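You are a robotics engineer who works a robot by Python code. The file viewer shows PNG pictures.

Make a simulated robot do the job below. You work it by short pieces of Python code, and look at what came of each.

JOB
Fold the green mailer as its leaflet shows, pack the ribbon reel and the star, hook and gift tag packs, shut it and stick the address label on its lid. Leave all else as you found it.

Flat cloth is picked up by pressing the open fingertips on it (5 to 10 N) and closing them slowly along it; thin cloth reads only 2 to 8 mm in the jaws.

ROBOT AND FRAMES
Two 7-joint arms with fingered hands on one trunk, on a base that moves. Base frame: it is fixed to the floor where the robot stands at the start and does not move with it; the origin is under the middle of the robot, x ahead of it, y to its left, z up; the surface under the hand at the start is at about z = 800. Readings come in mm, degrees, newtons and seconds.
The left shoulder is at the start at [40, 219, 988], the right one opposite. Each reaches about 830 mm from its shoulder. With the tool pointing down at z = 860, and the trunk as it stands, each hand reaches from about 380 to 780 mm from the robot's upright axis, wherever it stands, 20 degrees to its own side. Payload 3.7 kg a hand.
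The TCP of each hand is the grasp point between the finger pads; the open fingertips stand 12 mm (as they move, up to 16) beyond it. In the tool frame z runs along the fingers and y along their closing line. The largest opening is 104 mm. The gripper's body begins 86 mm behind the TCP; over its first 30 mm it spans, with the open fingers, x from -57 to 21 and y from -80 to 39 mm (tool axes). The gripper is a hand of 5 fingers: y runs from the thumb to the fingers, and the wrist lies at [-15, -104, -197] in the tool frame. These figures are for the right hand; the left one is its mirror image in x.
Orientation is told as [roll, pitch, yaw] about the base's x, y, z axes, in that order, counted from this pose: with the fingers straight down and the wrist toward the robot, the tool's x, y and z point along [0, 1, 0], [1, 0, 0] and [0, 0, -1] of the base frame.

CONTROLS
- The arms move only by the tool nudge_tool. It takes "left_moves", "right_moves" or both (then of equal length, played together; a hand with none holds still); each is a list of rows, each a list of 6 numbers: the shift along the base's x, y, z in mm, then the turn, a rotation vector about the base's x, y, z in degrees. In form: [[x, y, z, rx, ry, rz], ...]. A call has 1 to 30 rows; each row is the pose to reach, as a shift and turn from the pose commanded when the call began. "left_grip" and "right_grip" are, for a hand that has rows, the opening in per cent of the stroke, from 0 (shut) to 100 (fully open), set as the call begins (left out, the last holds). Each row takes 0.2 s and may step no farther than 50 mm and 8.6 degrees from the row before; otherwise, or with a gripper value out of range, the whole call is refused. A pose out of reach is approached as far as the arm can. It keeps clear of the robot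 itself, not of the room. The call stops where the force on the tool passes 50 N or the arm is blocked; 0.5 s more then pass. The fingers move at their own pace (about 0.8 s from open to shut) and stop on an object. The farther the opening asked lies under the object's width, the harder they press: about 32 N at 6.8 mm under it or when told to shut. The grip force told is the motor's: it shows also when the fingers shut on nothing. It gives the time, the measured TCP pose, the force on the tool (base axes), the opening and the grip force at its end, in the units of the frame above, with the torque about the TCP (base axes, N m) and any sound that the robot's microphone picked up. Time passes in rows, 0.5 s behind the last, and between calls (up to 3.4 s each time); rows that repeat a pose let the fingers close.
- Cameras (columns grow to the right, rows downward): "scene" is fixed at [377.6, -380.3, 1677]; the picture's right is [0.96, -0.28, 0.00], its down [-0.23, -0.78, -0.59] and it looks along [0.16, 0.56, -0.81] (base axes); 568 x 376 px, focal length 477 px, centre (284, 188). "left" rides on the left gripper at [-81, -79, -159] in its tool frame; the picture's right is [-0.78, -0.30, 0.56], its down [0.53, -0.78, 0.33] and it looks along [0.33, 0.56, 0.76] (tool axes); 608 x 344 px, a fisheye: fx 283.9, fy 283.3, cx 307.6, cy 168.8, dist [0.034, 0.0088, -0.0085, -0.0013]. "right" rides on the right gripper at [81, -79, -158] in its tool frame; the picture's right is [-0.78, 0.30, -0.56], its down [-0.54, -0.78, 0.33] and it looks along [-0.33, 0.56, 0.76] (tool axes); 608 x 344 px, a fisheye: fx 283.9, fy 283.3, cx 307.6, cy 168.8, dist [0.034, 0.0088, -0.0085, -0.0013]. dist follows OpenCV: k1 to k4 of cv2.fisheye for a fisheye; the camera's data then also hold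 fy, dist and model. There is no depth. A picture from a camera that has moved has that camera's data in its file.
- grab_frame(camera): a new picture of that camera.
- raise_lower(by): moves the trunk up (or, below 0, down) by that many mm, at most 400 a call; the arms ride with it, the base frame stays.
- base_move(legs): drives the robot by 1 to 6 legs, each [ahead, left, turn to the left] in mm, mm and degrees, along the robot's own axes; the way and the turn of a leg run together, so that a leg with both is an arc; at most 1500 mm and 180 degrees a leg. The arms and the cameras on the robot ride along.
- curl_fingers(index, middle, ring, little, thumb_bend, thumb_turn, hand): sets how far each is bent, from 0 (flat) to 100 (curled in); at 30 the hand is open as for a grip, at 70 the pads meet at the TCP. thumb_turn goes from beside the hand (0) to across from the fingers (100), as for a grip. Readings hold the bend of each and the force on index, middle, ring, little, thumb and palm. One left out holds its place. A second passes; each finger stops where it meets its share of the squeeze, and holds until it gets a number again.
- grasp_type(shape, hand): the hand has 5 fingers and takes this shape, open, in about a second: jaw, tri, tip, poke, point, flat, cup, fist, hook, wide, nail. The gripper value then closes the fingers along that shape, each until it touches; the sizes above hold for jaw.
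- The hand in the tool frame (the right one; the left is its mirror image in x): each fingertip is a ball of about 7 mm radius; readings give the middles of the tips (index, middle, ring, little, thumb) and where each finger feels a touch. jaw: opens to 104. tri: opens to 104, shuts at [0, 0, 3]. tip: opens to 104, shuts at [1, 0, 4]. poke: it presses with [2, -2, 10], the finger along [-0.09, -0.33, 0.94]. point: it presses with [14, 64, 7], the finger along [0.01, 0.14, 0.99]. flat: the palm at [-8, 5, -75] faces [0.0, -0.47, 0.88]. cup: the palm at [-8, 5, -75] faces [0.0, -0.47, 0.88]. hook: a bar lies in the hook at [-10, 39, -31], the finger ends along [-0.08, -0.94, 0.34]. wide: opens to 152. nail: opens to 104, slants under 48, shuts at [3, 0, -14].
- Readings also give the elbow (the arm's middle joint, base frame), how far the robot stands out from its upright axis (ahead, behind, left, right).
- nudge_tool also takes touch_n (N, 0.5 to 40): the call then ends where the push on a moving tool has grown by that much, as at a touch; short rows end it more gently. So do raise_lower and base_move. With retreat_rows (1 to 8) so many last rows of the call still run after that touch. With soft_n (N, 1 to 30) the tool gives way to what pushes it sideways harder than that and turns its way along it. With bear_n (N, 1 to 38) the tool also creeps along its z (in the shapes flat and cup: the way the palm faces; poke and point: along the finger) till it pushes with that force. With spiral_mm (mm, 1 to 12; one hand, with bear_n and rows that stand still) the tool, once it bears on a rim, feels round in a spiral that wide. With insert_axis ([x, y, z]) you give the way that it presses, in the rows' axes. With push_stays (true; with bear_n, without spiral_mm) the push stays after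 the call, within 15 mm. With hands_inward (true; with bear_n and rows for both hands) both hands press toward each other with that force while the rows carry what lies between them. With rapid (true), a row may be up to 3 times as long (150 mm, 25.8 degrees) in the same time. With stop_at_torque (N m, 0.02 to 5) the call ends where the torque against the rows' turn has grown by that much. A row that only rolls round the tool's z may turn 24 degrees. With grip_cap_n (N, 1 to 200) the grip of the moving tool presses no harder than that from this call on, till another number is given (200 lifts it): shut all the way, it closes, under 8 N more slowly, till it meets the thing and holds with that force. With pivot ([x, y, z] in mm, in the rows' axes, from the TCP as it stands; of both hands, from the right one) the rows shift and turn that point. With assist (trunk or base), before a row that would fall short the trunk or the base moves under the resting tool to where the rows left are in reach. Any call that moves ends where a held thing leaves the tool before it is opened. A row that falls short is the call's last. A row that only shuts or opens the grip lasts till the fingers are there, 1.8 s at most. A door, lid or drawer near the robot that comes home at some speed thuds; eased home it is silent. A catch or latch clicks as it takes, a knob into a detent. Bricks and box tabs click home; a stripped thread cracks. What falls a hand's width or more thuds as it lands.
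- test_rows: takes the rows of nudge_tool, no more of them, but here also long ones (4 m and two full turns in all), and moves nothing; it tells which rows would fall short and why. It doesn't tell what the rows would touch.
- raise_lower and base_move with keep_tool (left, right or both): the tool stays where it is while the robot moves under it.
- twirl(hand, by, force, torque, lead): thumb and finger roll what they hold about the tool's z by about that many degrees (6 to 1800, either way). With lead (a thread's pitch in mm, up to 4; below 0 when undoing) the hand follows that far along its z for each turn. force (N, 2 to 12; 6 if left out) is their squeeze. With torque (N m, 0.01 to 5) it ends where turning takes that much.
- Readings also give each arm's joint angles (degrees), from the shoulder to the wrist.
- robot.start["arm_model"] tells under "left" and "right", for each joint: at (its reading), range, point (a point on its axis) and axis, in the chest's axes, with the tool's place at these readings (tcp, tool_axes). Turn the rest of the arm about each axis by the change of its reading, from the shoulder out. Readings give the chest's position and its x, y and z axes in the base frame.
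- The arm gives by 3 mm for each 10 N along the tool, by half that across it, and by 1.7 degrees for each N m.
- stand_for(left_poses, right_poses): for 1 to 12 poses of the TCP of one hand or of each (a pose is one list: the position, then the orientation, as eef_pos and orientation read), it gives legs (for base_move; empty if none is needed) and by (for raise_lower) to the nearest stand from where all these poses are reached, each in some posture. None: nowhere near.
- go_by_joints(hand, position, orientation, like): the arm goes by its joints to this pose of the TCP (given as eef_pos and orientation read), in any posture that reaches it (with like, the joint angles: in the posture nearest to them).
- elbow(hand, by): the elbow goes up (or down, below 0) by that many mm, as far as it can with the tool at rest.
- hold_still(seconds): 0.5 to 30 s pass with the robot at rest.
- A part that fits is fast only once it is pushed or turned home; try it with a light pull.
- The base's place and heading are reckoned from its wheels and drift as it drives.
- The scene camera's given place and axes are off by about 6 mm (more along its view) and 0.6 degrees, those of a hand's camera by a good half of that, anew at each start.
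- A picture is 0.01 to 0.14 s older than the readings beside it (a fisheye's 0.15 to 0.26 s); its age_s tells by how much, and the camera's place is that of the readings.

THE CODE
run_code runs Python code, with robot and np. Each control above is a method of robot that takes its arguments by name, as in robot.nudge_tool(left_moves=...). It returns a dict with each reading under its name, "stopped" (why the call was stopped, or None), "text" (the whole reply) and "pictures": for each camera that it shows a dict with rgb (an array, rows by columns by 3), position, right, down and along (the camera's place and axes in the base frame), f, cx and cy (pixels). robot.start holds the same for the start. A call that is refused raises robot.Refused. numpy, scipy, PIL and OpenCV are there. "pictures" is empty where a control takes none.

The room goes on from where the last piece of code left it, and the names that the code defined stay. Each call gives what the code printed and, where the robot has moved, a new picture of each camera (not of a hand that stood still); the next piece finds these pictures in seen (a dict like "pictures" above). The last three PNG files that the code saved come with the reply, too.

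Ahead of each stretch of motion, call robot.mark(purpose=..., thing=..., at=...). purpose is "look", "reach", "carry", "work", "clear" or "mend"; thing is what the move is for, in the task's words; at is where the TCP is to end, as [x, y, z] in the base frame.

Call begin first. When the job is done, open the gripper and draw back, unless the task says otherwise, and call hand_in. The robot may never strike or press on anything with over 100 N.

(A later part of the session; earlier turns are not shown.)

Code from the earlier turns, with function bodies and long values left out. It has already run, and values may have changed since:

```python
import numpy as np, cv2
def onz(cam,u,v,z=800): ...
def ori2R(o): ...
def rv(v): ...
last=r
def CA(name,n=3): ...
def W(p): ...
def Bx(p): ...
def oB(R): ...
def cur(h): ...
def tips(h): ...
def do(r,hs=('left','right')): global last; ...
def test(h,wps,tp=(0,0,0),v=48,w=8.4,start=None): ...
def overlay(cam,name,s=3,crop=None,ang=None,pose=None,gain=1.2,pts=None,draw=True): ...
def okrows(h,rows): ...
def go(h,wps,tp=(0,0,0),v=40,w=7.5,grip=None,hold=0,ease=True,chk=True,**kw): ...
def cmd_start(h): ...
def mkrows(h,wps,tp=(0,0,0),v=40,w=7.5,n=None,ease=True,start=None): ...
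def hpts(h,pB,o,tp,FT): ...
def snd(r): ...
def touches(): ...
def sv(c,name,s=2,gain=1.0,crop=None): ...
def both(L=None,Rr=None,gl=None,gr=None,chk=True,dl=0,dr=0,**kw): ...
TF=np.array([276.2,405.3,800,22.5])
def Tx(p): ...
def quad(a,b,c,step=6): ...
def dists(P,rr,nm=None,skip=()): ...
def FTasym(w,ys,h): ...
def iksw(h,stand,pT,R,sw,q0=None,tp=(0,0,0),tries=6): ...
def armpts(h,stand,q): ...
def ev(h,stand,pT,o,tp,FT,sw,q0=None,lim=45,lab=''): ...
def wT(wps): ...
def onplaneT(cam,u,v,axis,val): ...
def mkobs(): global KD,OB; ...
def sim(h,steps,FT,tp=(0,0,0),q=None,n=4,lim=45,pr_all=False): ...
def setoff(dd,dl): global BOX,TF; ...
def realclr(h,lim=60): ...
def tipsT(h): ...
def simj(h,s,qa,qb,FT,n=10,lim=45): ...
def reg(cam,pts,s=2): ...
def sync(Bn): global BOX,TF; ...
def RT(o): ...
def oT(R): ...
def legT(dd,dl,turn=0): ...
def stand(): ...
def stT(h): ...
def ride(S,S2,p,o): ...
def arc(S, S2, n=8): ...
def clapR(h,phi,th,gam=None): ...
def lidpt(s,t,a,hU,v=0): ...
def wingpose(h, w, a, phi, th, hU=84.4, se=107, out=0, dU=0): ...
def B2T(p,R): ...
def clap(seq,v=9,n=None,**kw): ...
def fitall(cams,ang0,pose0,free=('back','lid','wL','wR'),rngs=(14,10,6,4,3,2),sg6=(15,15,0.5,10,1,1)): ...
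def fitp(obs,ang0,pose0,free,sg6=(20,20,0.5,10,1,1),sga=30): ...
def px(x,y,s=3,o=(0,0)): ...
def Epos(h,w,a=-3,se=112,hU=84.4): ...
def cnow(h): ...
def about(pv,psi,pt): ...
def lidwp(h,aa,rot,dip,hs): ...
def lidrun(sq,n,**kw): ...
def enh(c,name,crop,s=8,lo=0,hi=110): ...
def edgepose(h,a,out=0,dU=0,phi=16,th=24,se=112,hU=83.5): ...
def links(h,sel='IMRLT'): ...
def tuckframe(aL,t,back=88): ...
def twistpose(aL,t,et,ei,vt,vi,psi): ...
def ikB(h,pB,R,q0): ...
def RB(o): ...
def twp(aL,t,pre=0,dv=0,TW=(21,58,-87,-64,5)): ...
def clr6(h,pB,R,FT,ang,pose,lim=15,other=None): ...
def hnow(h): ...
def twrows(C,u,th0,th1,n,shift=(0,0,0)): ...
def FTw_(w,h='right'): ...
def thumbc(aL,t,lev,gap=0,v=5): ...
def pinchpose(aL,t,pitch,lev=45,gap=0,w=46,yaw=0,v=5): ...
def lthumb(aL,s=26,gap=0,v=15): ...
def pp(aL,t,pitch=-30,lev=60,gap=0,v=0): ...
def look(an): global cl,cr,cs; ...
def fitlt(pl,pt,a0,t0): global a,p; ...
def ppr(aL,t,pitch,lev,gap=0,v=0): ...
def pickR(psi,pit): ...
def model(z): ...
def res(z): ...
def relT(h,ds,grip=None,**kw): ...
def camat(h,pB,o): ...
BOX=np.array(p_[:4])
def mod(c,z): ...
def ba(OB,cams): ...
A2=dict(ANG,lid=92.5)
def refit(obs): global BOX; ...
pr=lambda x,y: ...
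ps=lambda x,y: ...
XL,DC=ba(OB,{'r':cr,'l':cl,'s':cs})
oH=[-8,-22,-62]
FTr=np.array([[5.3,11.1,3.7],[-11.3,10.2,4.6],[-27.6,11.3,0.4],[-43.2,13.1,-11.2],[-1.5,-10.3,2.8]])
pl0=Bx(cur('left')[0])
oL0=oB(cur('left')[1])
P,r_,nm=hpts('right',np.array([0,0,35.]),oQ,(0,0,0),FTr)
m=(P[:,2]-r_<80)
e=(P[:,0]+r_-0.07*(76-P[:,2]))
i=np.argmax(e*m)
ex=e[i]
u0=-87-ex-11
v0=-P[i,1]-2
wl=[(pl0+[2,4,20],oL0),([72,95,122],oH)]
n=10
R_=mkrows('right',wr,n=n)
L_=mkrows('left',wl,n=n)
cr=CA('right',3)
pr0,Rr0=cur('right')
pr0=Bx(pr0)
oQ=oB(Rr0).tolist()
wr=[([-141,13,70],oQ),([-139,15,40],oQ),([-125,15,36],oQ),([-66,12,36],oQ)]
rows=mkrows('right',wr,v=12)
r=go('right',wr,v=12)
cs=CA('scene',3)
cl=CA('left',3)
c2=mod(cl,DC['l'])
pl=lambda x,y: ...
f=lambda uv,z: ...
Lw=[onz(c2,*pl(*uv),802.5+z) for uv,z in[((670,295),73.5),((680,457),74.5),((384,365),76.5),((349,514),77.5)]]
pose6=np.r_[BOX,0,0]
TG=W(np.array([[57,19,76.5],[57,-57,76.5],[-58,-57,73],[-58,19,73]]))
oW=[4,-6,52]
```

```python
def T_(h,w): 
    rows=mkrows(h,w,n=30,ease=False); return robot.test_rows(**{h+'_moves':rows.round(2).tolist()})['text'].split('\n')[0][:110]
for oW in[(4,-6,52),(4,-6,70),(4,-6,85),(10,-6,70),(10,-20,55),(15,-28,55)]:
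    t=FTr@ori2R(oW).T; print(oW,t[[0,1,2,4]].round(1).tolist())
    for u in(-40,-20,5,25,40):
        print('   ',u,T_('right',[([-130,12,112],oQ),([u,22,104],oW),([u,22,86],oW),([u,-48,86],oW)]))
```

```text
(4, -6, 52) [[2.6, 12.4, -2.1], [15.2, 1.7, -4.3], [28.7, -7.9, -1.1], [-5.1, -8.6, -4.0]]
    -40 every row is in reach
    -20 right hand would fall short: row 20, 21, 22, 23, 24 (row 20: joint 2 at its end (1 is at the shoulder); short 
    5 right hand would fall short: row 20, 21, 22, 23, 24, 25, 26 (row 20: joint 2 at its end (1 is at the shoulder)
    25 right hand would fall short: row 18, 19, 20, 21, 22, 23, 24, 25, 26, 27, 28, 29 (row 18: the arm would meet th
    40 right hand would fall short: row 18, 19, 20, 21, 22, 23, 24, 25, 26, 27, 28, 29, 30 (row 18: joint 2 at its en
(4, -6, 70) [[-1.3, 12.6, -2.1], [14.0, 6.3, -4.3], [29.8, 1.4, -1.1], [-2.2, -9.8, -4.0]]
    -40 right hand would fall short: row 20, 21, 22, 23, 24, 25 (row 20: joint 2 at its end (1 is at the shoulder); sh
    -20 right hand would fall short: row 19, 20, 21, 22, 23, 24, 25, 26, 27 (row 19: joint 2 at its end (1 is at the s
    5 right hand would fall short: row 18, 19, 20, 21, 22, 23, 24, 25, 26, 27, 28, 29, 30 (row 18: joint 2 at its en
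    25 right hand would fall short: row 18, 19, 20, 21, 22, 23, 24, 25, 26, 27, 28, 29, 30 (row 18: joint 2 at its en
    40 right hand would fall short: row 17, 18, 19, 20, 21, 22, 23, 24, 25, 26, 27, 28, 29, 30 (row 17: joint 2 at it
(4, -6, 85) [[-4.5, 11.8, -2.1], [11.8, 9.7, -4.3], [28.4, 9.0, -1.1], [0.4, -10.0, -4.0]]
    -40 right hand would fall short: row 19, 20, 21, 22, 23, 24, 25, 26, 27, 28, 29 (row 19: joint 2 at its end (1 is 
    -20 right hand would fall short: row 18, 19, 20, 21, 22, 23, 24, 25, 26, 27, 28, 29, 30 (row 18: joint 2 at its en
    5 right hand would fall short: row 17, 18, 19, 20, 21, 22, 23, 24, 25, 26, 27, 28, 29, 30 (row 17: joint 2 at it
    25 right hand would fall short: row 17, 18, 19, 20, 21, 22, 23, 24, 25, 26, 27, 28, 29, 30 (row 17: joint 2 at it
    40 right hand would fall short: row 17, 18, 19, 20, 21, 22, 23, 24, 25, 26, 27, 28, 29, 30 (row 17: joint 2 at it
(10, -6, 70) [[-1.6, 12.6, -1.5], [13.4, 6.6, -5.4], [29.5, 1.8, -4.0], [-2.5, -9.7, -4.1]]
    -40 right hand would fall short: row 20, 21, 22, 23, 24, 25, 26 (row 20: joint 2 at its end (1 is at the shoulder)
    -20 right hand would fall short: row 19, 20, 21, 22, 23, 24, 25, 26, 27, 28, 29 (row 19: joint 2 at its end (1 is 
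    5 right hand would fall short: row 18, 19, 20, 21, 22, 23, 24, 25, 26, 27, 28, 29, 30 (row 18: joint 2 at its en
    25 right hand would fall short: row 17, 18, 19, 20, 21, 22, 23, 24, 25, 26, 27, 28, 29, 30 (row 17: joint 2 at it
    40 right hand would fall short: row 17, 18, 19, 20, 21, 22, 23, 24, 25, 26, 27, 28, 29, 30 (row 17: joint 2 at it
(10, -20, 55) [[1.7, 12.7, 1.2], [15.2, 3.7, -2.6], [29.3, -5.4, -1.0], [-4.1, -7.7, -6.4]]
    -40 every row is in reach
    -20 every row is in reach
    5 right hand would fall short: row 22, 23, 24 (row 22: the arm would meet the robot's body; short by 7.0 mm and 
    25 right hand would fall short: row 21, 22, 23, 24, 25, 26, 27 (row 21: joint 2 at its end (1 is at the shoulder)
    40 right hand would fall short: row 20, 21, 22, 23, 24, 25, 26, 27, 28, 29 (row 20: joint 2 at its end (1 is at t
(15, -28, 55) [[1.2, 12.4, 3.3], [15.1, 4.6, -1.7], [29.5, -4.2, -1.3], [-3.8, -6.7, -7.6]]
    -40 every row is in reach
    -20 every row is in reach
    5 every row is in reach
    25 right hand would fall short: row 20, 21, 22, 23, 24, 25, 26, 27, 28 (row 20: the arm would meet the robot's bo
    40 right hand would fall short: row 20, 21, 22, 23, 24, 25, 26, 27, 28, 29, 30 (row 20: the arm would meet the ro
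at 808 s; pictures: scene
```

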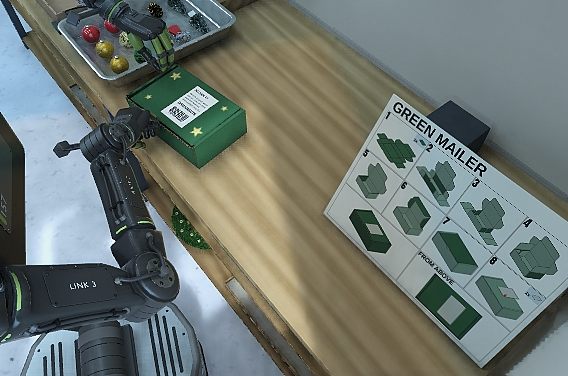

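```python
b=last['robot x, y, heading']; hd=b[2]-TF[3]; print(Tx([b[0],b[1],800]),hd)
v=rv([0,0,-hd])@np.array([0,130,0.]); print(v)
robot.mark(purpose='reach',thing='address label: stand in front of the box to rub it on',at=W([-42,22,104]).round().tolist())
r=do(robot.base_move(legs=[[round(v[0]),round(v[1]),0]],keep_tool='both'),('left','right'))
stT('left'); stT('right'); touches()
oW=[4,-6,52]
for u in(-40,-20,5,25,40): print('   ',u,T_('right',[([-130,12,112],oQ),([u,22,104],oW),([u,22,86],oW),([u,-48,86],oW)]))
cl=CA('left',3); overlay(mod(cl,DC['l']),'l.png',3,crop=(200,20,550,344),gain=1.2,pts=TG,draw=False)
```

```text
[-367.3 -149.7    0. ] -20.7
[-46.  121.6   0. ]
t 811.5 stopped: None | chest z 1199.2 base [-48.3, 246.0, 4.1]
  left tcpB [ 16.2  90.5 122.6] oB [ -8.3 -21.9 -65.5] FB [ 0.8 -0.8 -0.2] w 5.4 ff [0.0, 0.1, 0.1, 0.1, 0.0, 0.1] q [-43 134 -20 115  82  45  18] elb [-90. 317. 539.]
  right tcpB [-124.7   15.2   35. ] oB [-10.2 -16.1  47.9] FB [-0.6  1.   0.1] w 5.1 ff [0.1, 0.0, 0.0, 0.5, 0.0, 0.0] q [ 45  13 -86 109  19 -49  22] elb [-389. -339.  174.]
  >> right_touch [None, None, None, [-48.9, 20.4, -16.9], None]
left T [124.6 121.3 125.1] [ -8.3 -21.9 -56.8] elb [-15. 329. 541.] base [-363.  -23.] -20.4 chest 399.20000000000005
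right T [-3.2 25.5 37.5] [-10.2 -16.1  56.6] elb [-211. -365.  177.] base [-363.  -23.] -20.4 chest 399.20000000000005
right touch [None, None, None, [-82.8, -5.8, 65.0], None]
    -40 every row is in reach
    -20 every row is in reach
    5 every row is in reach
    25 every row is in reach
    40 every row is in reach
at 812 s; pictures: scene, l.png
```

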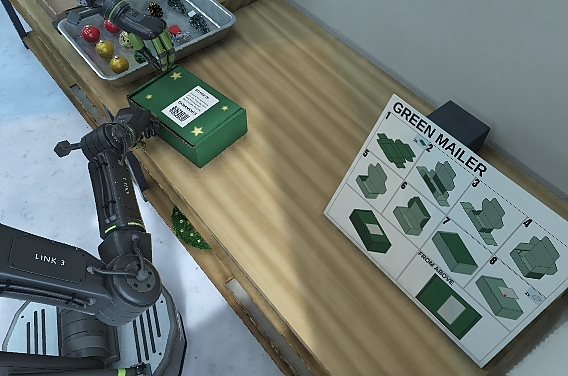

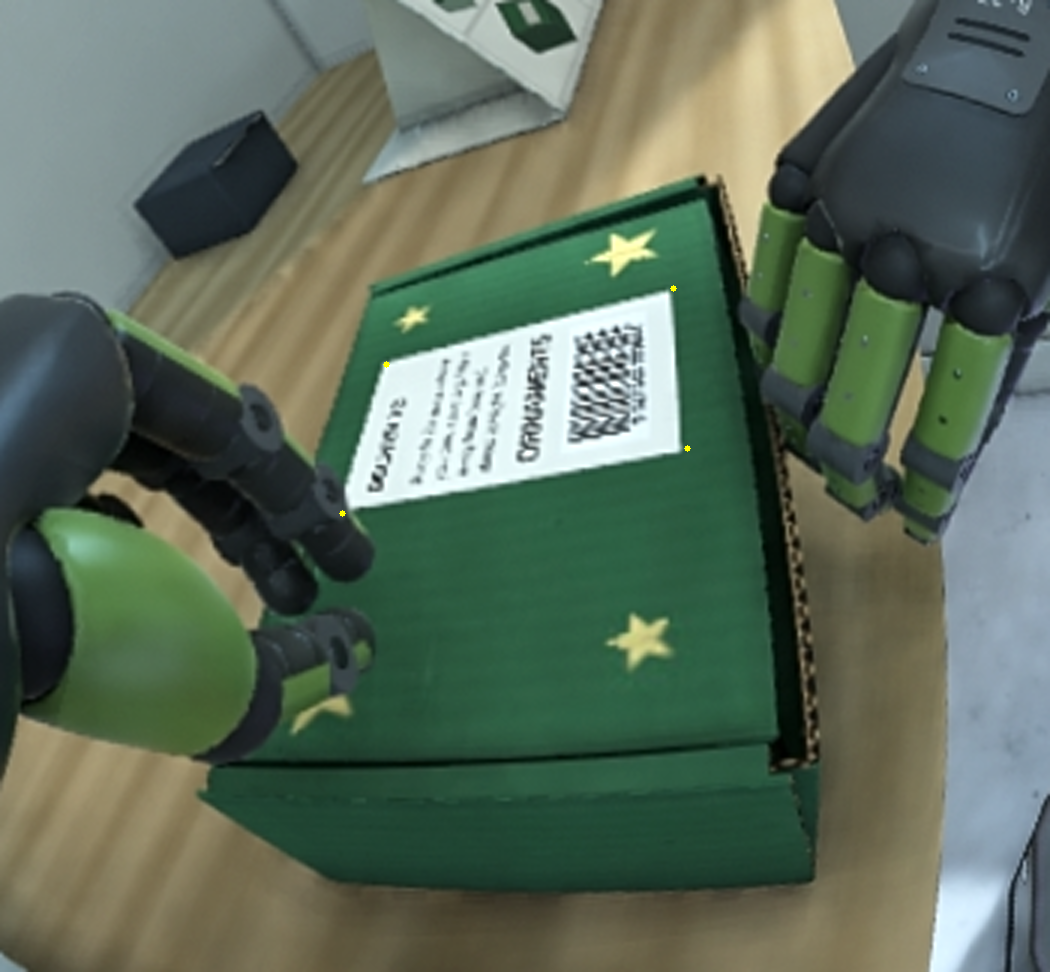

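```python
pr0=Bx(cur('right')[0]); oQ=oB(cur('right')[1]).tolist(); oH=[-8,-22,-64]; pH=np.array([18,98,93.])
wr=[(pr0+[-10,0,10],oQ),(pr0+[-11,0,62],oQ),([-100,17,116],(-5,-12,50)),([0,21,112],oW),([20.5,22,99],oW),([20.5,22,90],oW)]
oth=hpts('left',pH,oH,(0,0,0),np.array(last['left_fingertips']))
print([clr6('right',np.array(p,float),ori2R(o),FTr,A2,pose6,lim=6,other=oth) for p,o in wr])
robot.mark(purpose='reach',thing='address label: rub it on while the box is held',at=W([20.5,22,88]).round().tolist())
n=16
r=both(mkrows('left',[(pH,oH)],n=6),mkrows('right',wr,n=n))
r=do(robot.nudge_tool(left_moves=[[0,0,0,0,0,0]]*5,bear_n=15,push_stays=True),('left',))
touches()
cr=CA('right',3); cl=CA('left',3)
overlay(mod(cr,DC['r']),'r.png',3,crop=(0,20,400,344),pts=TG,draw=False,gain=1)
overlay(mod(cl,DC['l']),'l.png',5,crop=(260,30,500,260),pts=TG,draw=False,gain=1.2)
```

```text
[{}, {}, {}, {'hand': (22, 'I1', 'I1')}, {'hand': (20, 'I1', 'I1')}, {'lid': (0, 'M3', [197, 24]), 'hand': (21, 'I1', 'I1')}]
t 815.8 stopped: None | chest z 1200.4 base [-48.3, 246.0, 4.1]
  left tcpB [ 16.6 100.8  91.6] oB [ -7.9 -22.1 -64. ] FB [ 0.2  0.6 -0.7] w 5.4 ff [0.1, 0.0, 0.0, 0.1, 0.1, 0.0] q [-48 127 -15 113  82  41  14] elb [-89. 346. 508.]
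  right tcpB [21.  24.3 90.5] oB [ 4. -6. 52.] FB [ 0.4 -0.1  0.7] w 5.1 ff [0.1, 0.1, 0.1, 0.1, 0.8, 0.0] q [ 70  -9 -85  61  84 -46 -17] elb [-270. -268.  295.]
  >> right_touch [None, None, None, None, [3.6, -15.2, 11.5]]
  >> left joints allow a turn about the tool's z of [280.0, -60.0]
  >> right joints allow a turn about the tool's z of [80.0, -30.0]
t 817.5 stopped: None | chest z 1199.8 base [-48.3, 246.0, 4.1]
  left tcpB [17.4 96.2 89.2] oB [ -8.1 -22.3 -64. ] FB [-0.9  5.6 15.7] w 4.0 ff [0.1, 0.0, 0.1, 0.1, 16.6, 0.0] q [-49 127 -13 112  82  40  14] elb [-87. 346. 504.]
  >> left_mean force [-3.44, 2.37, 10.49]
  >> left_still pressing with 15
  >> left_touch [None, None, None, None, [1.5, -9.3, 10.6]]
  >> right_mean force [-0.13, -0.04, 0.34]
  >> left joints allow a turn about the tool's z of [280.0, -60.0]
left touch [None, None, None, None, [15.4, 100.2, 75.8]]
at 818 s; pictures: scene, right, left, r.png, l.png
```

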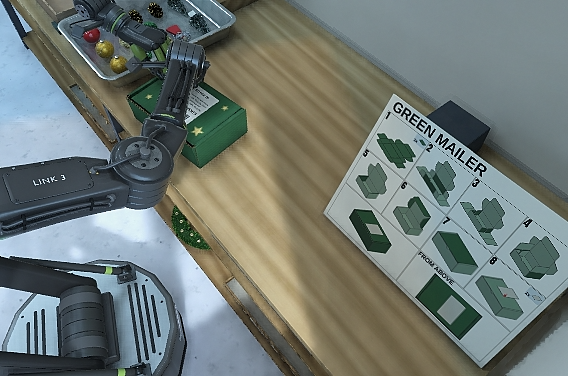

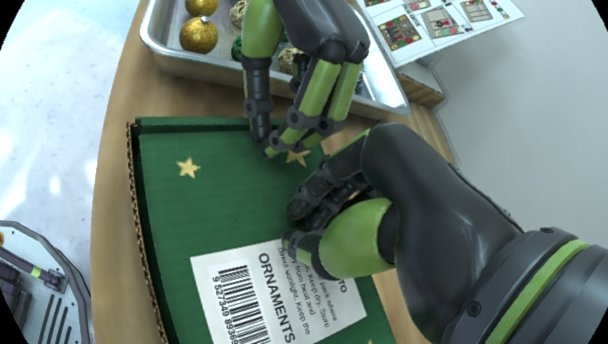

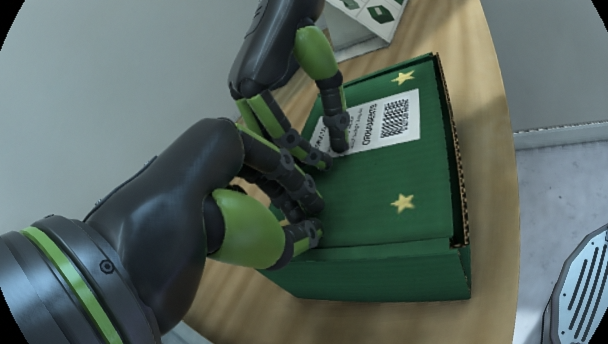

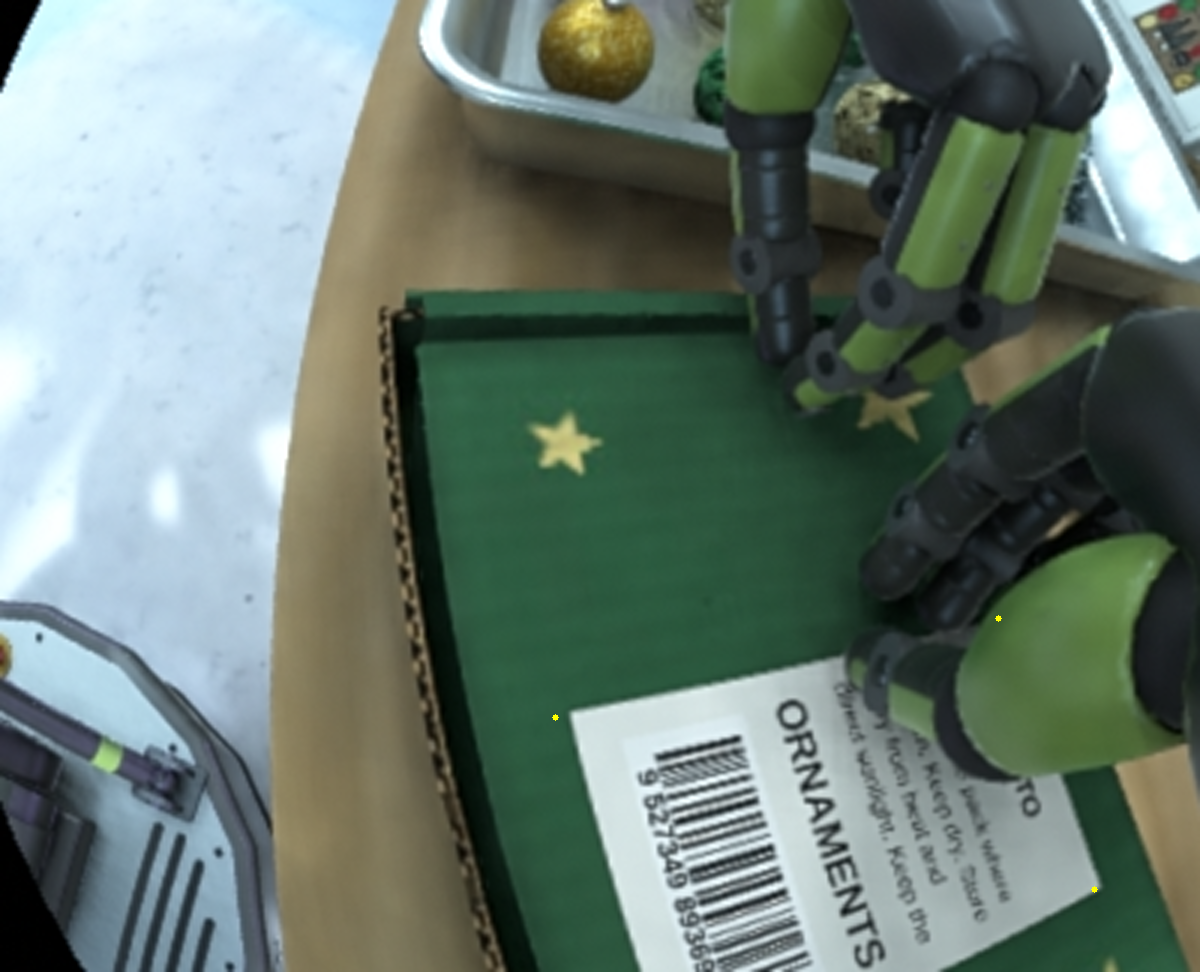

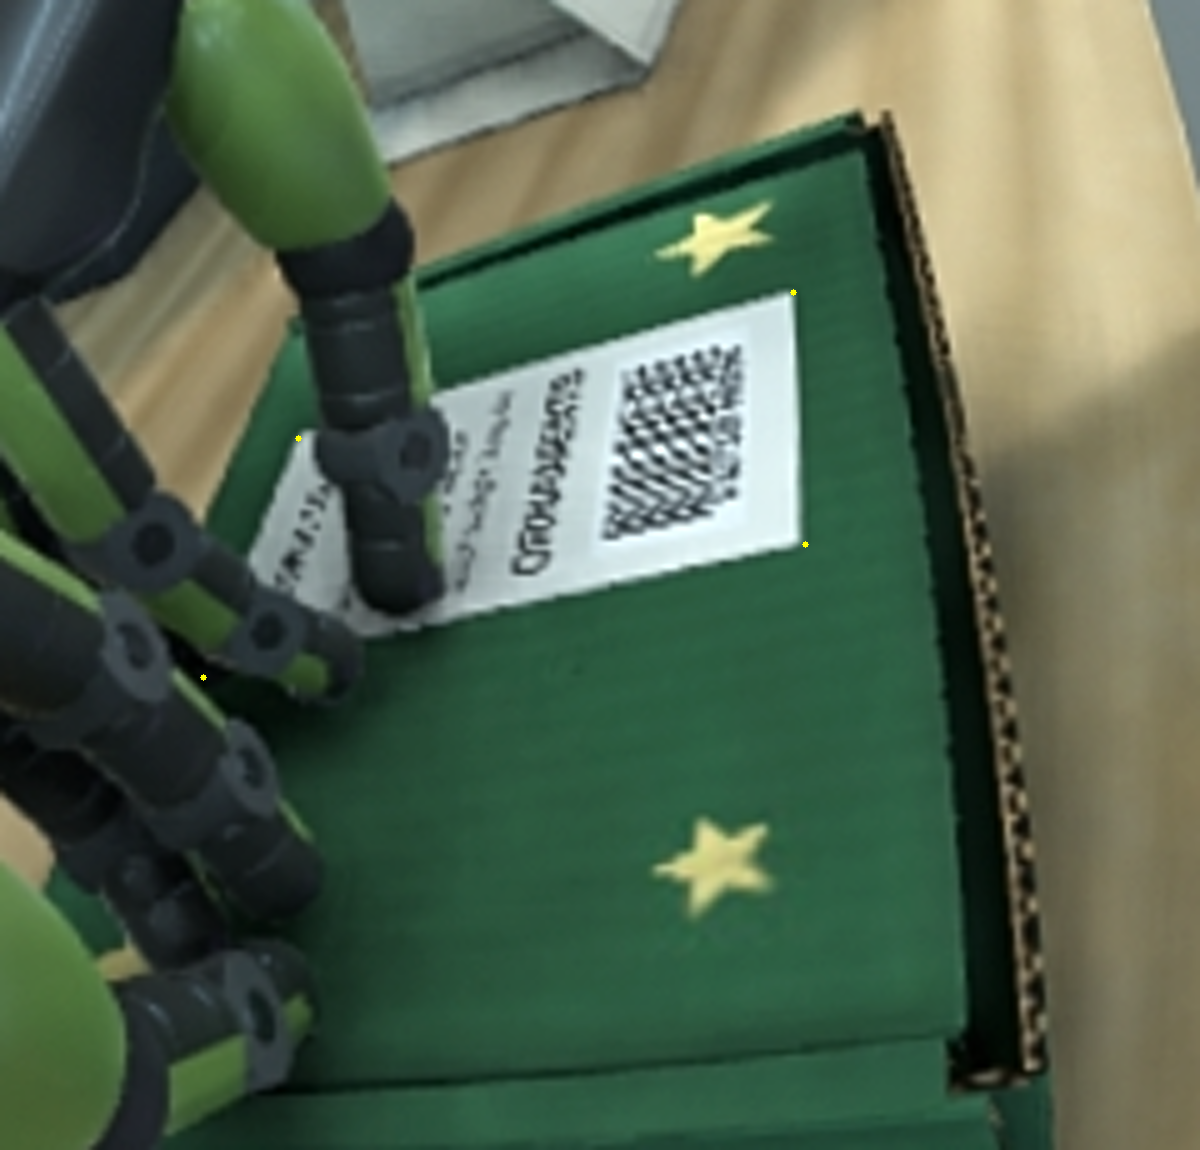

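```python
def stroke(v0,v1,N=11):
    p=Bx(cur('right')[0]); o=oB(cur('right')[1]).tolist()
    vs=[v0,v0,v0]+list(np.linspace(v0,v1,9)[1:])+[v1]
    s=cmd_start('right')
    rows=[np.r_[rv([0,0,BOX[3]])@np.array([0,v-p[1],0]),0,0,0].round(2).tolist() for v in vs]
    r=do(robot.nudge_tool(right_moves=rows,bear_n=N),('right',)); touches(); return r
robot.mark(purpose='work',thing='rub the address label onto the lid',at=W([-44,-50,85]).round().tolist())
r=stroke(18,-51)
cl=CA('left',3); overlay(mod(cl,DC['l']),'l.png',5,crop=(260,30,500,260),pts=TG,draw=False,gain=1.2)
```

```text
t 820.4 stopped: None | chest z 1199.9 base [-48.3, 246.0, 4.1]
  right tcpB [ 22.2 -44.3  88.4] oB [ 4.  -6.5 51.9] FB [-0.5  4.3 13.2] w 7.5 ff [0.1, 0.0, 0.0, 0.1, 13.1, 0.1] q [ 69  -1 -81  63  88 -49 -26] elb [-292. -308.  286.]
  >> left_still pressing with 15
  >> left_touch [None, None, None, None, [1.1, -13.0, 10.5]]
  >> right_touch [None, None, None, None, [1.7, -12.5, 12.4]]
  >> right joints allow a turn about the tool's z of [110.0, -40.0]
left touch [None, None, None, None, [15.8, 97.3, 78.0]]
at 820 s; pictures: scene, right, left, l.png
```

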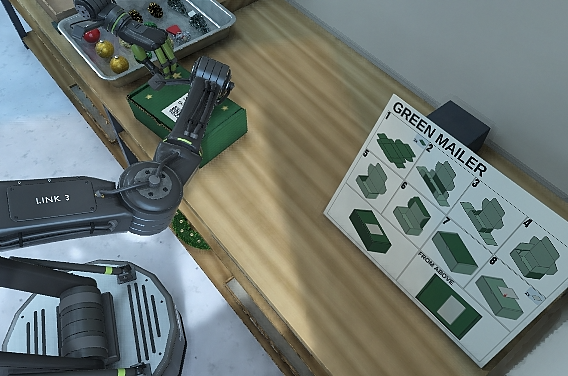

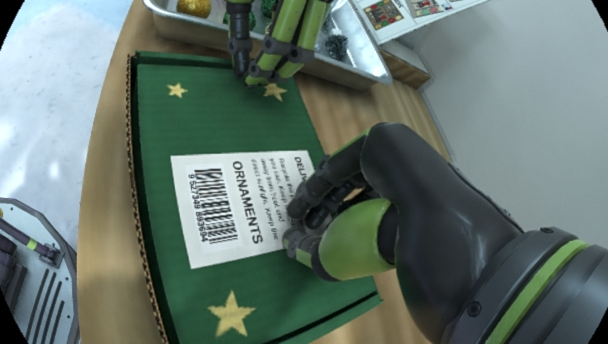

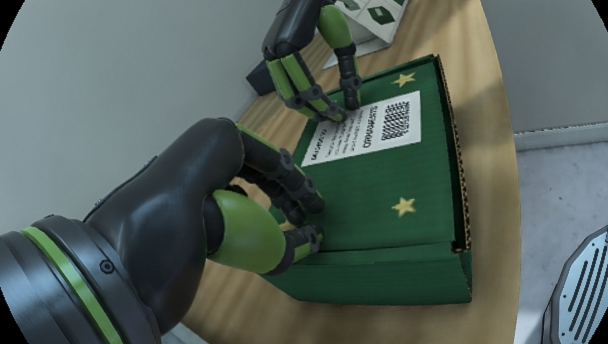

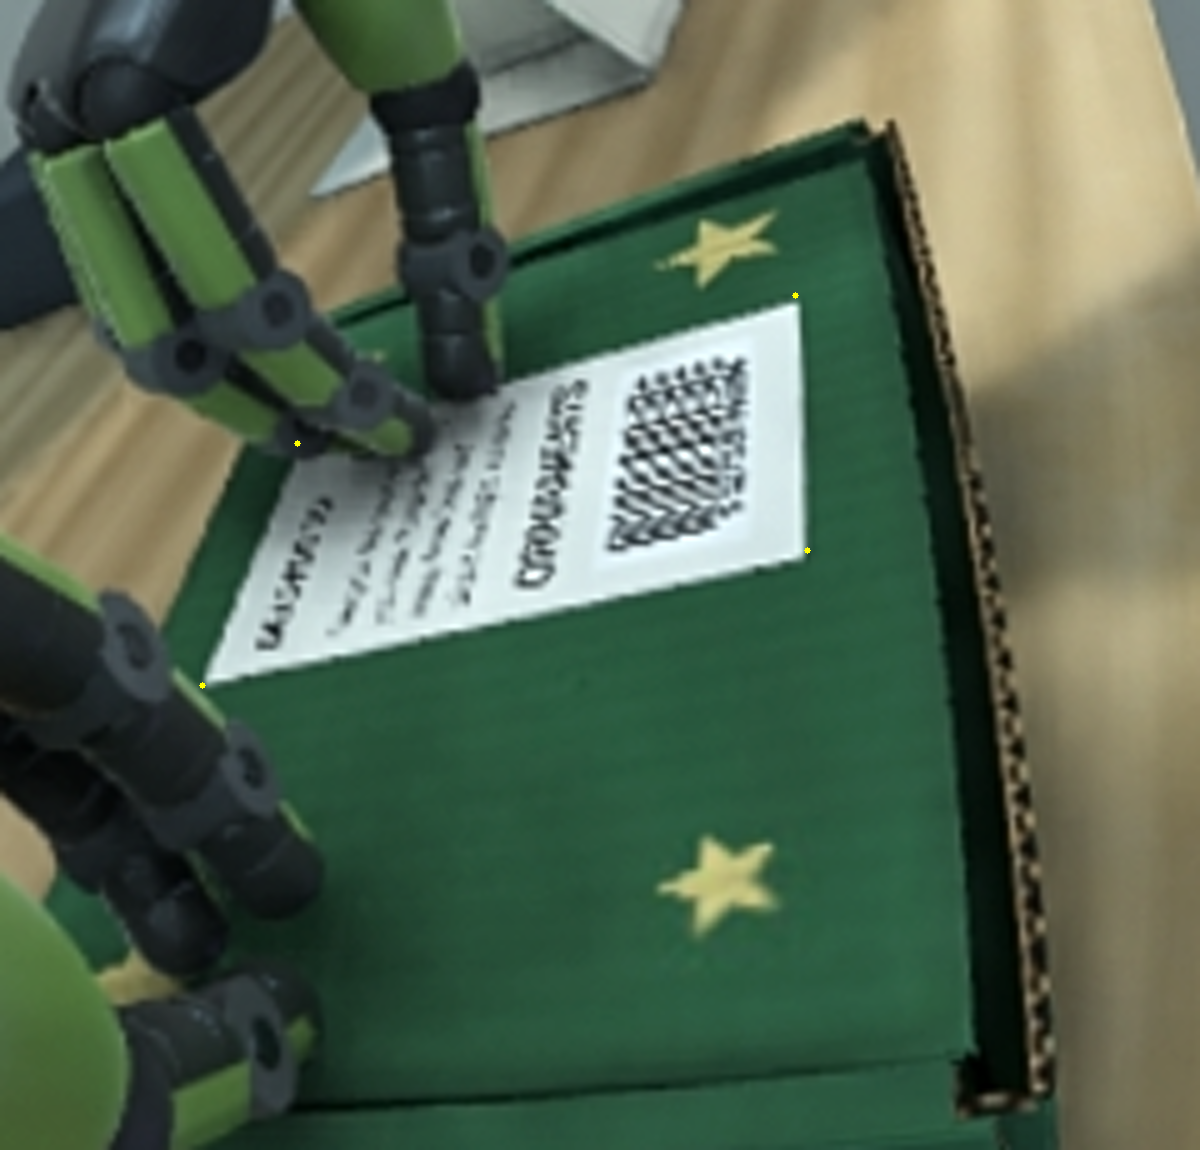

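```python
oW=[4,-4.5,52]
for u,zz in[(0,89),(-20,88),(-42,87)]:
    p=Bx(cur('right')[0])
    r=go('right',[(p+[-1,1,9],oW),([u+3,12,zz+10],oW),([u,22,zz+1.5],oW)],v=24)
    r=stroke(22,-56,N=12)
    print('left',Bx(cur('left')[0]).round(1))
cl=CA('left',3); cr=CA('right',3); overlay(mod(cl,DC['l']),'l.png',5,crop=(260,30,500,260),pts=TG,draw=False,gain=1.2)
overlay(mod(cr,DC['r']),'r.png',3,crop=(0,20,400,344),pts=TG,draw=False,gain=1)
```

```text
t 821.9 stopped: None | chest z 1198.8 base [-48.2, 245.9, 4.1]
  right tcpB [-3.  15.9 89.2] oB [ 4.1 -3.9 52.3] FB [ 0.4 -1.   3.9] w 5.5 ff [0.0, 0.0, 0.0, 0.1, 3.0, 0.0] q [ 73  -6 -89  68  85 -46 -11] elb [-274. -288.  305.]
  >> left_still pressing with 15
  >> left_touch [None, None, None, None, [2.2, -11.8, 12.3]]
  >> right_touch [None, None, None, None, [2.1, -15.2, 12.9]]
  >> right joints allow a turn about the tool's z of [90.0, -40.0]
t 825.0 stopped: None | chest z 1199.7 base [-48.3, 245.9, 4.1]
  right tcpB [ -2.1 -49.6  87.6] oB [ 4.1 -4.6 52.5] FB [-0.3  4.  12.4] w 8.1 ff [0.0, 6.9, 0.0, 0.1, 5.3, 0.1] q [ 71   3 -86  70  89 -48 -20] elb [-295. -327.  302.]
  >> left_still pressing with 15
  >> left_touch [None, None, None, None, [0.9, -11.0, 12.0]]
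  >> right_touch [None, [-16.1, 6.9, 11.3], None, None, [1.9, -14.5, 12.6]]
  >> right joints allow a turn about the tool's z of [120.0, -50.0]
left touch [None, None, None, None, [16.9, 100.0, 73.6]]
right touch [None, None, None, None, [-13.1, -59.0, 73.7]]
left [19.1 94.3 89.7]
t 826.5 stopped: None | chest z 1200.1 base [-48.3, 245.9, 4.1]
  right tcpB [-20.1  17.8  87.6] oB [ 3.8 -4.1 51.7] FB [-0.5 -1.2  3.2] w 4.9 ff [0.1, 0.3, 0.0, 0.0, 2.9, 0.0] q [ 72  -3 -89  74  79 -46  -5] elb [-281. -299.  298.]
  >> left_still pressing with 15
  >> left_touch [None, None, None, None, [2.4, -12.1, 11.2]]
  >> right_touch [None, None, None, None, [3.4, -14.8, 12.4]]
  >> right joints allow a turn about the tool's z of [90.0, -50.0]
t 829.4 stopped: None | chest z 1198.8 base [-48.3, 246.0, 4.1]
  right tcpB [-20.6 -49.3  87. ] oB [ 3.8 -4.8 51.8] FB [-0.3  5.1 12.7] w 7.5 ff [0.0, 9.2, 0.0, 0.0, 4.0, 0.1] q [ 70   6 -86  77  84 -47 -15] elb [-303. -344.  294.]
  >> left_still pressing with 15
  >> left_touch [None, None, None, None, [0.6, -12.0, 10.8]]
  >> right_touch [None, [-14.9, 7.9, 12.1], None, None, [2.7, -15.4, 12.0]]
  >> right joints allow a turn about the tool's z of [120.0, -60.0]
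left touch [None, None, None, None, [15.7, 100.6, 74.6]]
right touch [None, None, None, None, [-32.4, -57.5, 73.7]]
left [17.9 94.1 89.8]
t 830.9 stopped: None | chest z 1198.9 base [-48.2, 245.9, 4.1]
  right tcpB [-41.4  15.   88.6] oB [ 3.9 -3.8 52. ] FB [-0.7 -0.7  3.9] w 6.1 ff [0.1, 0.0, 0.0, 0.0, 4.0, 0.0] q [ 70   0 -89  81  75 -48   0] elb [-288. -312.  291.]
  >> left_still pressing with 15
  >> left_touch [None, None, None, None, [1.7, -12.2, 11.2]]
  >> right_touch [None, None, None, None, [2.7, -14.8, 12.3]]
  >> right joints allow a turn about the tool's z of [90.0, -60.0]
t 833.8 stopped: None | chest z 1199.3 base [-48.3, 245.8, 4.1]
  right tcpB [-41.6 -51.2  86.1] oB [ 4.2 -4.3 52.1] FB [-0.8  3.5 11.6] w 4.9 ff [3.5, 2.2, 0.0, 0.0, 6.6, 0.0] q [ 69   8 -86  83  81 -48 -11] elb [-314. -355.  290.]
  >> left_still pressing with 15
  >> left_touch [None, [11.4, 11.2, 11.7], None, None, None]
  >> right_touch [[2.1, 12.9, 11.9], [-14.9, 3.9, 9.9], None, None, [-1.7, -9.7, 11.3]]
  >> right joints allow a turn about the tool's z of [120.0, -70.0]
left touch [None, None, None, None, [15.1, 95.1, 69.9]]
right touch [None, None, None, None, [-53.0, -59.9, 73.0]]
left [17.9 88.9 85.1]
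at 834 s; pictures: scene, right, left, l.png, r.png
```

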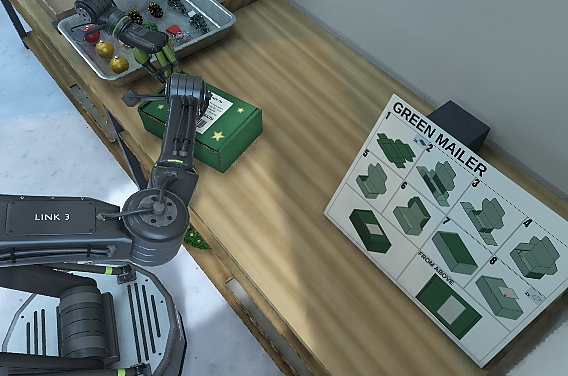

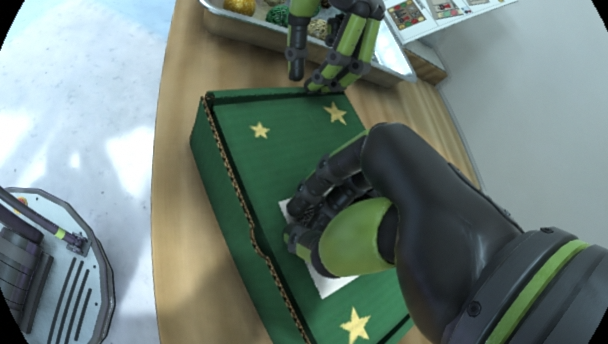

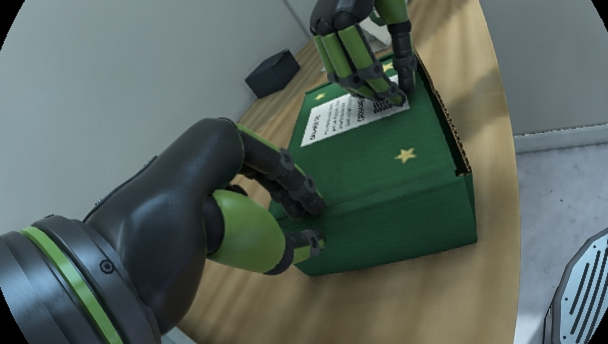

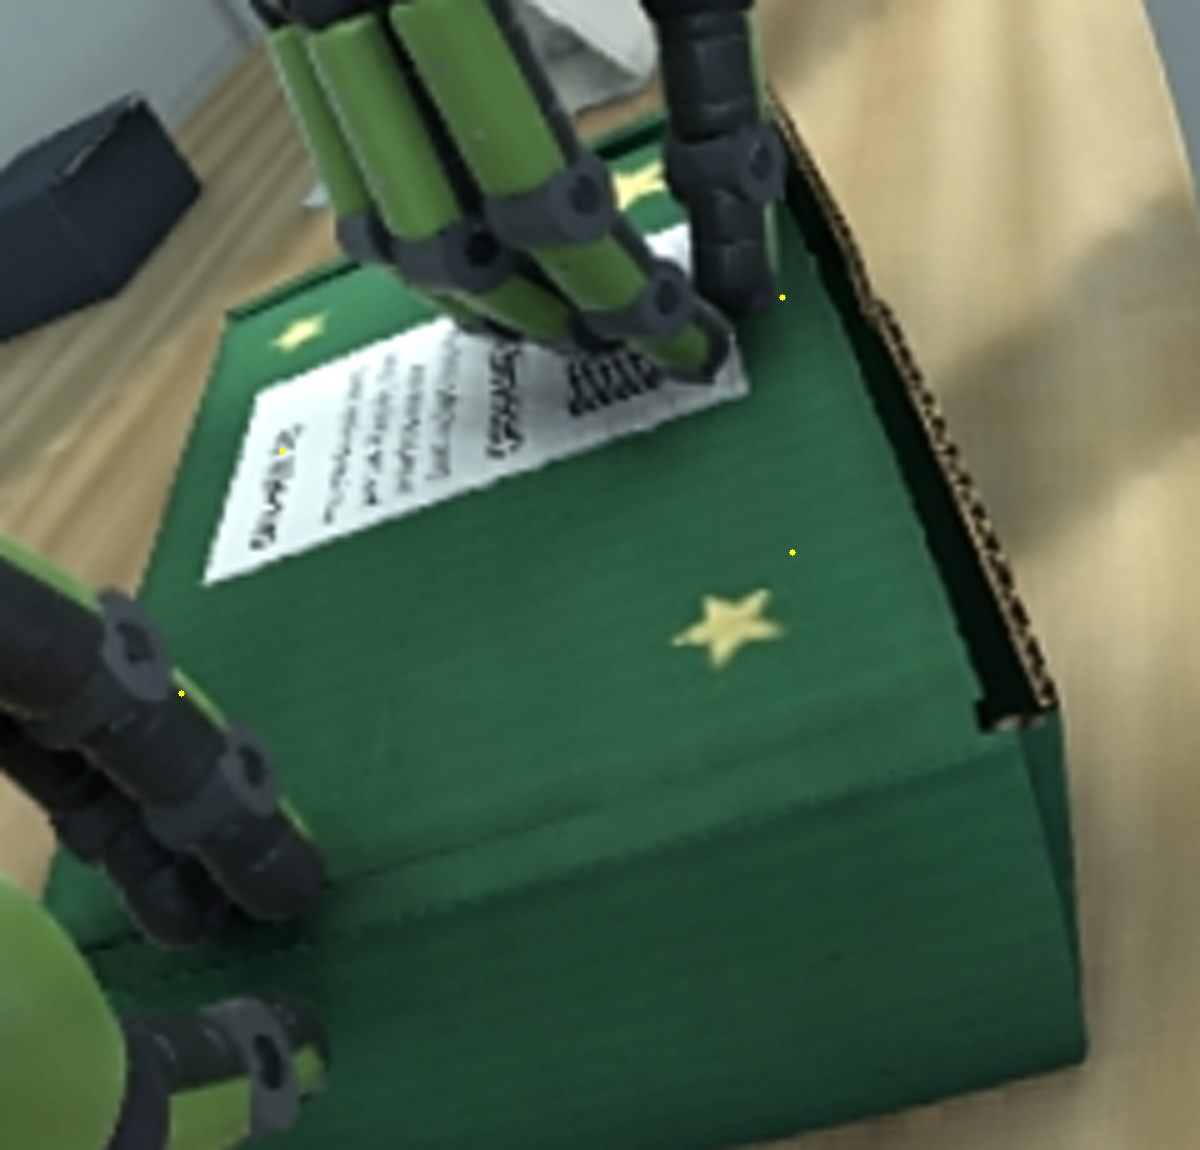

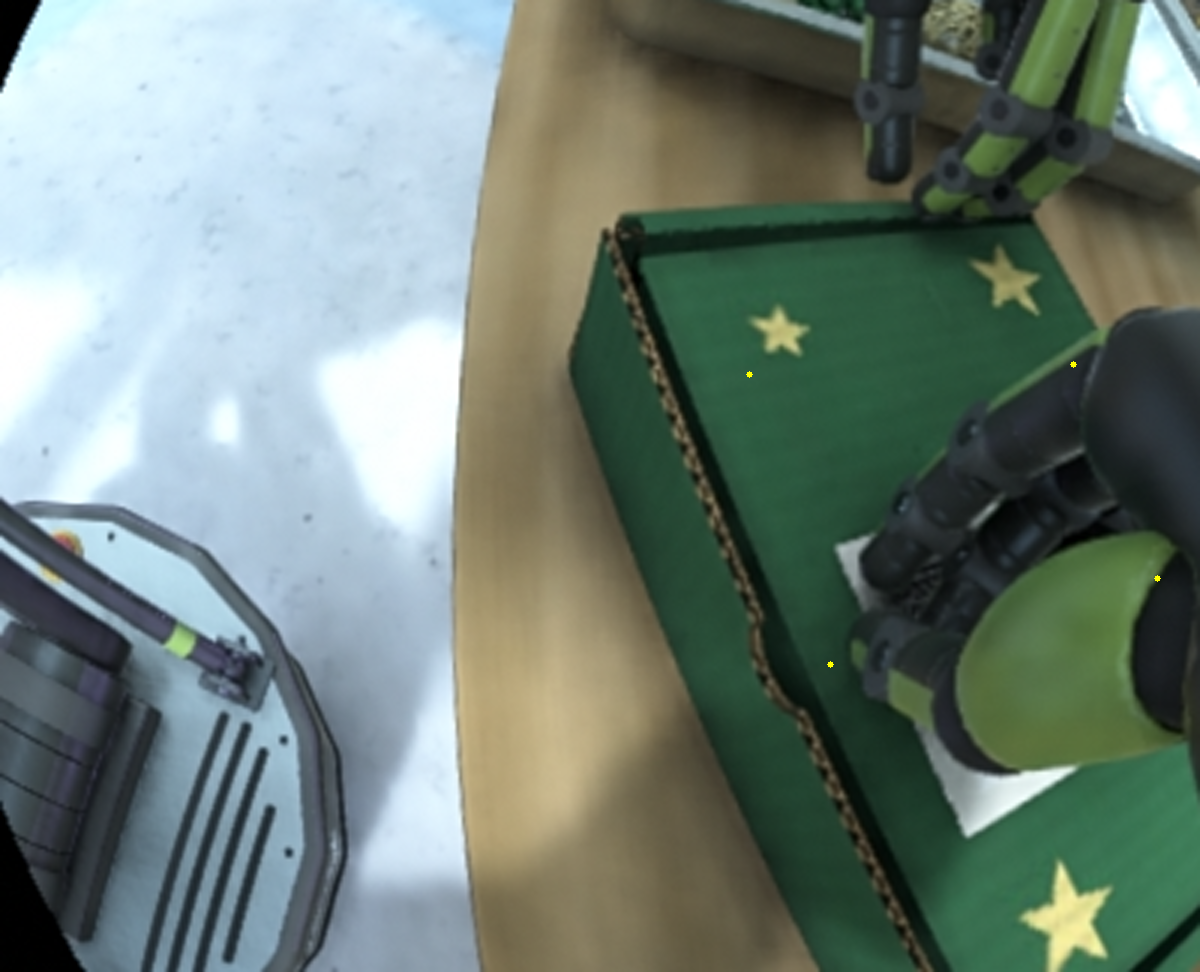

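```python
c=mod(cr,DC['r']); c2=mod(cl,DC['l']); pl=lambda x,y:px(x,y,5,(260,30)); pr=lambda x,y:px(x,y,3,(0,20))
f=lambda uv,z:Bx(onz(c,*uv,802.5+z))
Lw=[onz(c,*pr(836,546),876.5),onz(c,*pr(967,838),875.5),onz(c2,*pl(203,587),880),onz(c2,*pl(258,394),879),onz(c2,*pl(749,392),876.5)]
refit({'sFL':f(pr(780,331),75),'sFR':f(pr(1068,918),72.5),'sBL':f(pr(1006,281),78)}); pose6=np.r_[BOX,0,0]
TG=W(np.array([[57,19,76.5],[57,-57,76.5],[-58,-57,73],[-58,19,73]]))
print(Bx(np.array(Lw)).round(1))
for h in('left','right'):
    p,R=cur(h); print(h,Bx(p).round(1),oB(R).round(1),[None if t is None else Bx(p+R@np.array(t)).round(1).tolist() for t in last[h+'_touch']]); print(tips(h).round())
sv(cl,'l.png',6,1.2,crop=(290,60,440,170))
```

```text
shift [ 13.  -41.4] 10.1 res [[0.0, 1.5], [0.1, -2.1], [-0.1, 0.6]]
BOX T [142. -10.   2.] 18.8
[[-57.9  22.3  74. ]
 [-60.3 -54.8  73. ]
 [ 53.7  20.4  77.5]
 [ 51.6 -57.9  76.5]
 [-60.6  26.2  74. ]]
left [ 27.6 127.5  85.1] [ -7.8 -23.2 -74.5] [None, [41.0, 115.2, 77.4], None, None, None]
[[ 21. 116.  87.]
 [ 39. 116.  85.]
 [ 52. 162. 130.]
 [ 63. 168. 133.]
 [ 25. 136.  78.]]
right [-55.5  -0.1  86.1] [ 4.2 -4.3 42. ] [[-47.3, 11.3, 75.4], [-42.5, -7.4, 75.5], None, None, [-61.5, -6.6, 74.0]]
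[[-51.  12.  84.]
 [-43.  -3.  83.]
 [-29. -13.  85.]
 [-17. -24.  95.]
 [-62.  -3.  83.]]
at 834 s; pictures: l.png
```

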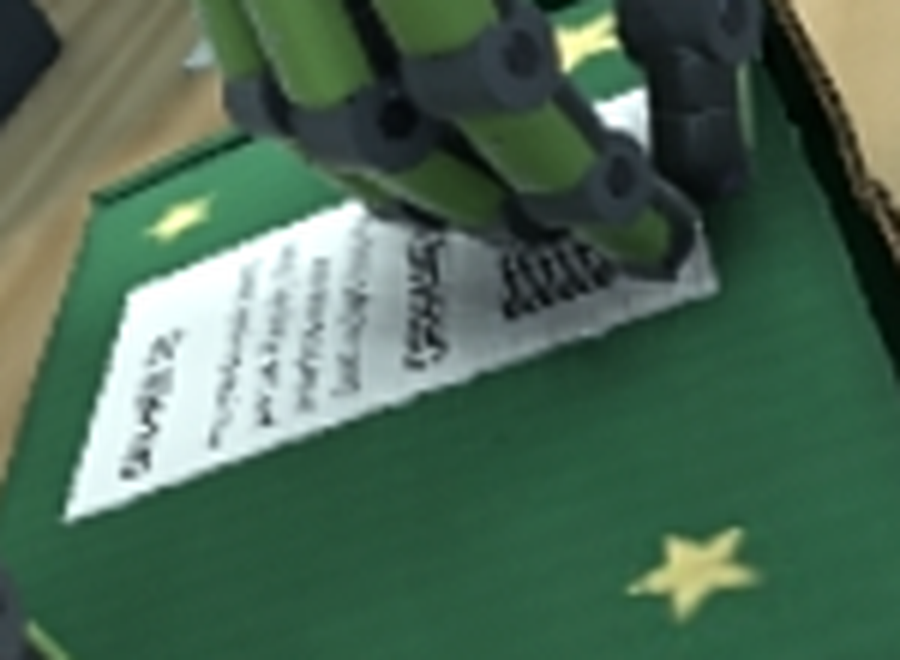

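```python
oW=[2,-14,44]; RWp=ori2R(oW); tp=np.array([1.5,-14,12.3]); print((FTr@RWp.T).round(1),(RWp@tp).round(1))
p=Bx(cur('right')[0]); o0=oB(cur('right')[1]).tolist()
st=np.array([-51.5,16,74.8])-RWp@tp
print([clr6('right',np.array([u,v,77])-RWp@tp,RWp,FTr,A2,pose6,lim=-50,other=hnow('left')) for u,v in[(-51,16),(37,16),(47,16)]])
robot.mark(purpose='work',thing='rub the edges of the address label on',at=W(np.array([46,15,77])-RWp@tp).round().tolist())
r=go('right',[(p+[1,2,9],o0),(st+[0,-2,8],oW),(st,oW)],v=10,w=4)
touches()
p=Bx(cur('right')[0]); pts=[(-51.5,16)]*3
for a,b,n in[((-51.5,16),(-53,-52),6),((-53,-52),(-53,-52),1),((-53,-52),(38,-52),8),((38,-52),(38,-52),1),((38,-52),(38,17),7),((38,17),(49,17),2)]:
    pts+=list(np.linspace(a,b,n+1)[1:])
rows=[np.r_[rv([0,0,BOX[3]])@np.r_[np.array(q)-[-51.5,16],0],0,0,0].round(2).tolist() for q in pts]
okrows('right',np.array(rows))
r=do(robot.nudge_tool(right_moves=rows[:10],bear_n=8,push_stays=True),('right',))
p,R=cur('right'); print([None if t is None else Bx(p+R@np.array(t)).round(1).tolist() for t in last['right_touch']])
cl=CA('left',3); cr=CA('right',3); overlay(mod(cl,DC['l']),'l.png',5,crop=(260,30,500,260),pts=TG,draw=False,gain=1.2)
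overlay(mod(cr,DC['r']),'r.png',3,crop=(0,20,400,344),pts=TG,draw=False,gain=1)
```

```text
[[  4.6  12.   -0.7]
 [ 15.7  -0.3  -2.4]
 [ 27.3 -12.    1.4]
 [ 37.7 -24.1  12.6]
 [ -5.7  -7.5  -5.3]] [ -9.   -6.  -15.3]
[{}, {}, {}]
t 835.5 stopped: None | chest z 1199.0 base [-48.2, 245.9, 4.1]
  right tcpB [-44.8  17.2  90. ] oB [  1.7 -13.1  43.7] FB [-5.1 -7.   8.8] w 6.0 ff [0.0, 0.0, 0.0, 0.0, 16.2, 0.0] q [ 66   9 -84  84  79 -41 -15] elb [-387. -251.  271.]
  >> left_still pressing with 15
  >> left_touch [None, [12.6, 5.5, 10.0], None, None, [-0.7, -7.2, 9.5]]
  >> right_touch [None, None, None, None, [0.3, -20.6, 12.3]]
  >> right joints allow a turn about the tool's z of [110.0, -80.0]
left touch [None, [40.8, 120.5, 78.0], None, None, [24.8, 129.1, 75.1]]
right touch [None, None, None, None, [-57.8, 5.7, 73.4]]
t 838.1 stopped: None | chest z 1199.6 base [-48.3, 246.0, 4.1]
  right tcpB [-43.3 -41.7  85.7] oB [  2.2 -14.1  43.8] FB [ 1.1  5.  13.7] w 6.2 ff [0.0, 0.0, 0.0, 0.0, 13.7, 0.0] q [ 64  14 -79  80  90 -43 -30] elb [-409. -269.  264.]
  >> left_still pressing with 15
  >> left_touch [None, [11.9, 8.3, 10.7], None, None, None]
  >> right_still pressing with 8
  >> right_touch [None, None, None, None, [5.6, -7.3, 10.2]]
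  >> right joints allow a turn about the tool's z of [160.0, -70.0]
[None, None, None, None, [-50.8, -40.6, 74.2]]
at 838 s; pictures: scene, right, l.png, r.png
```

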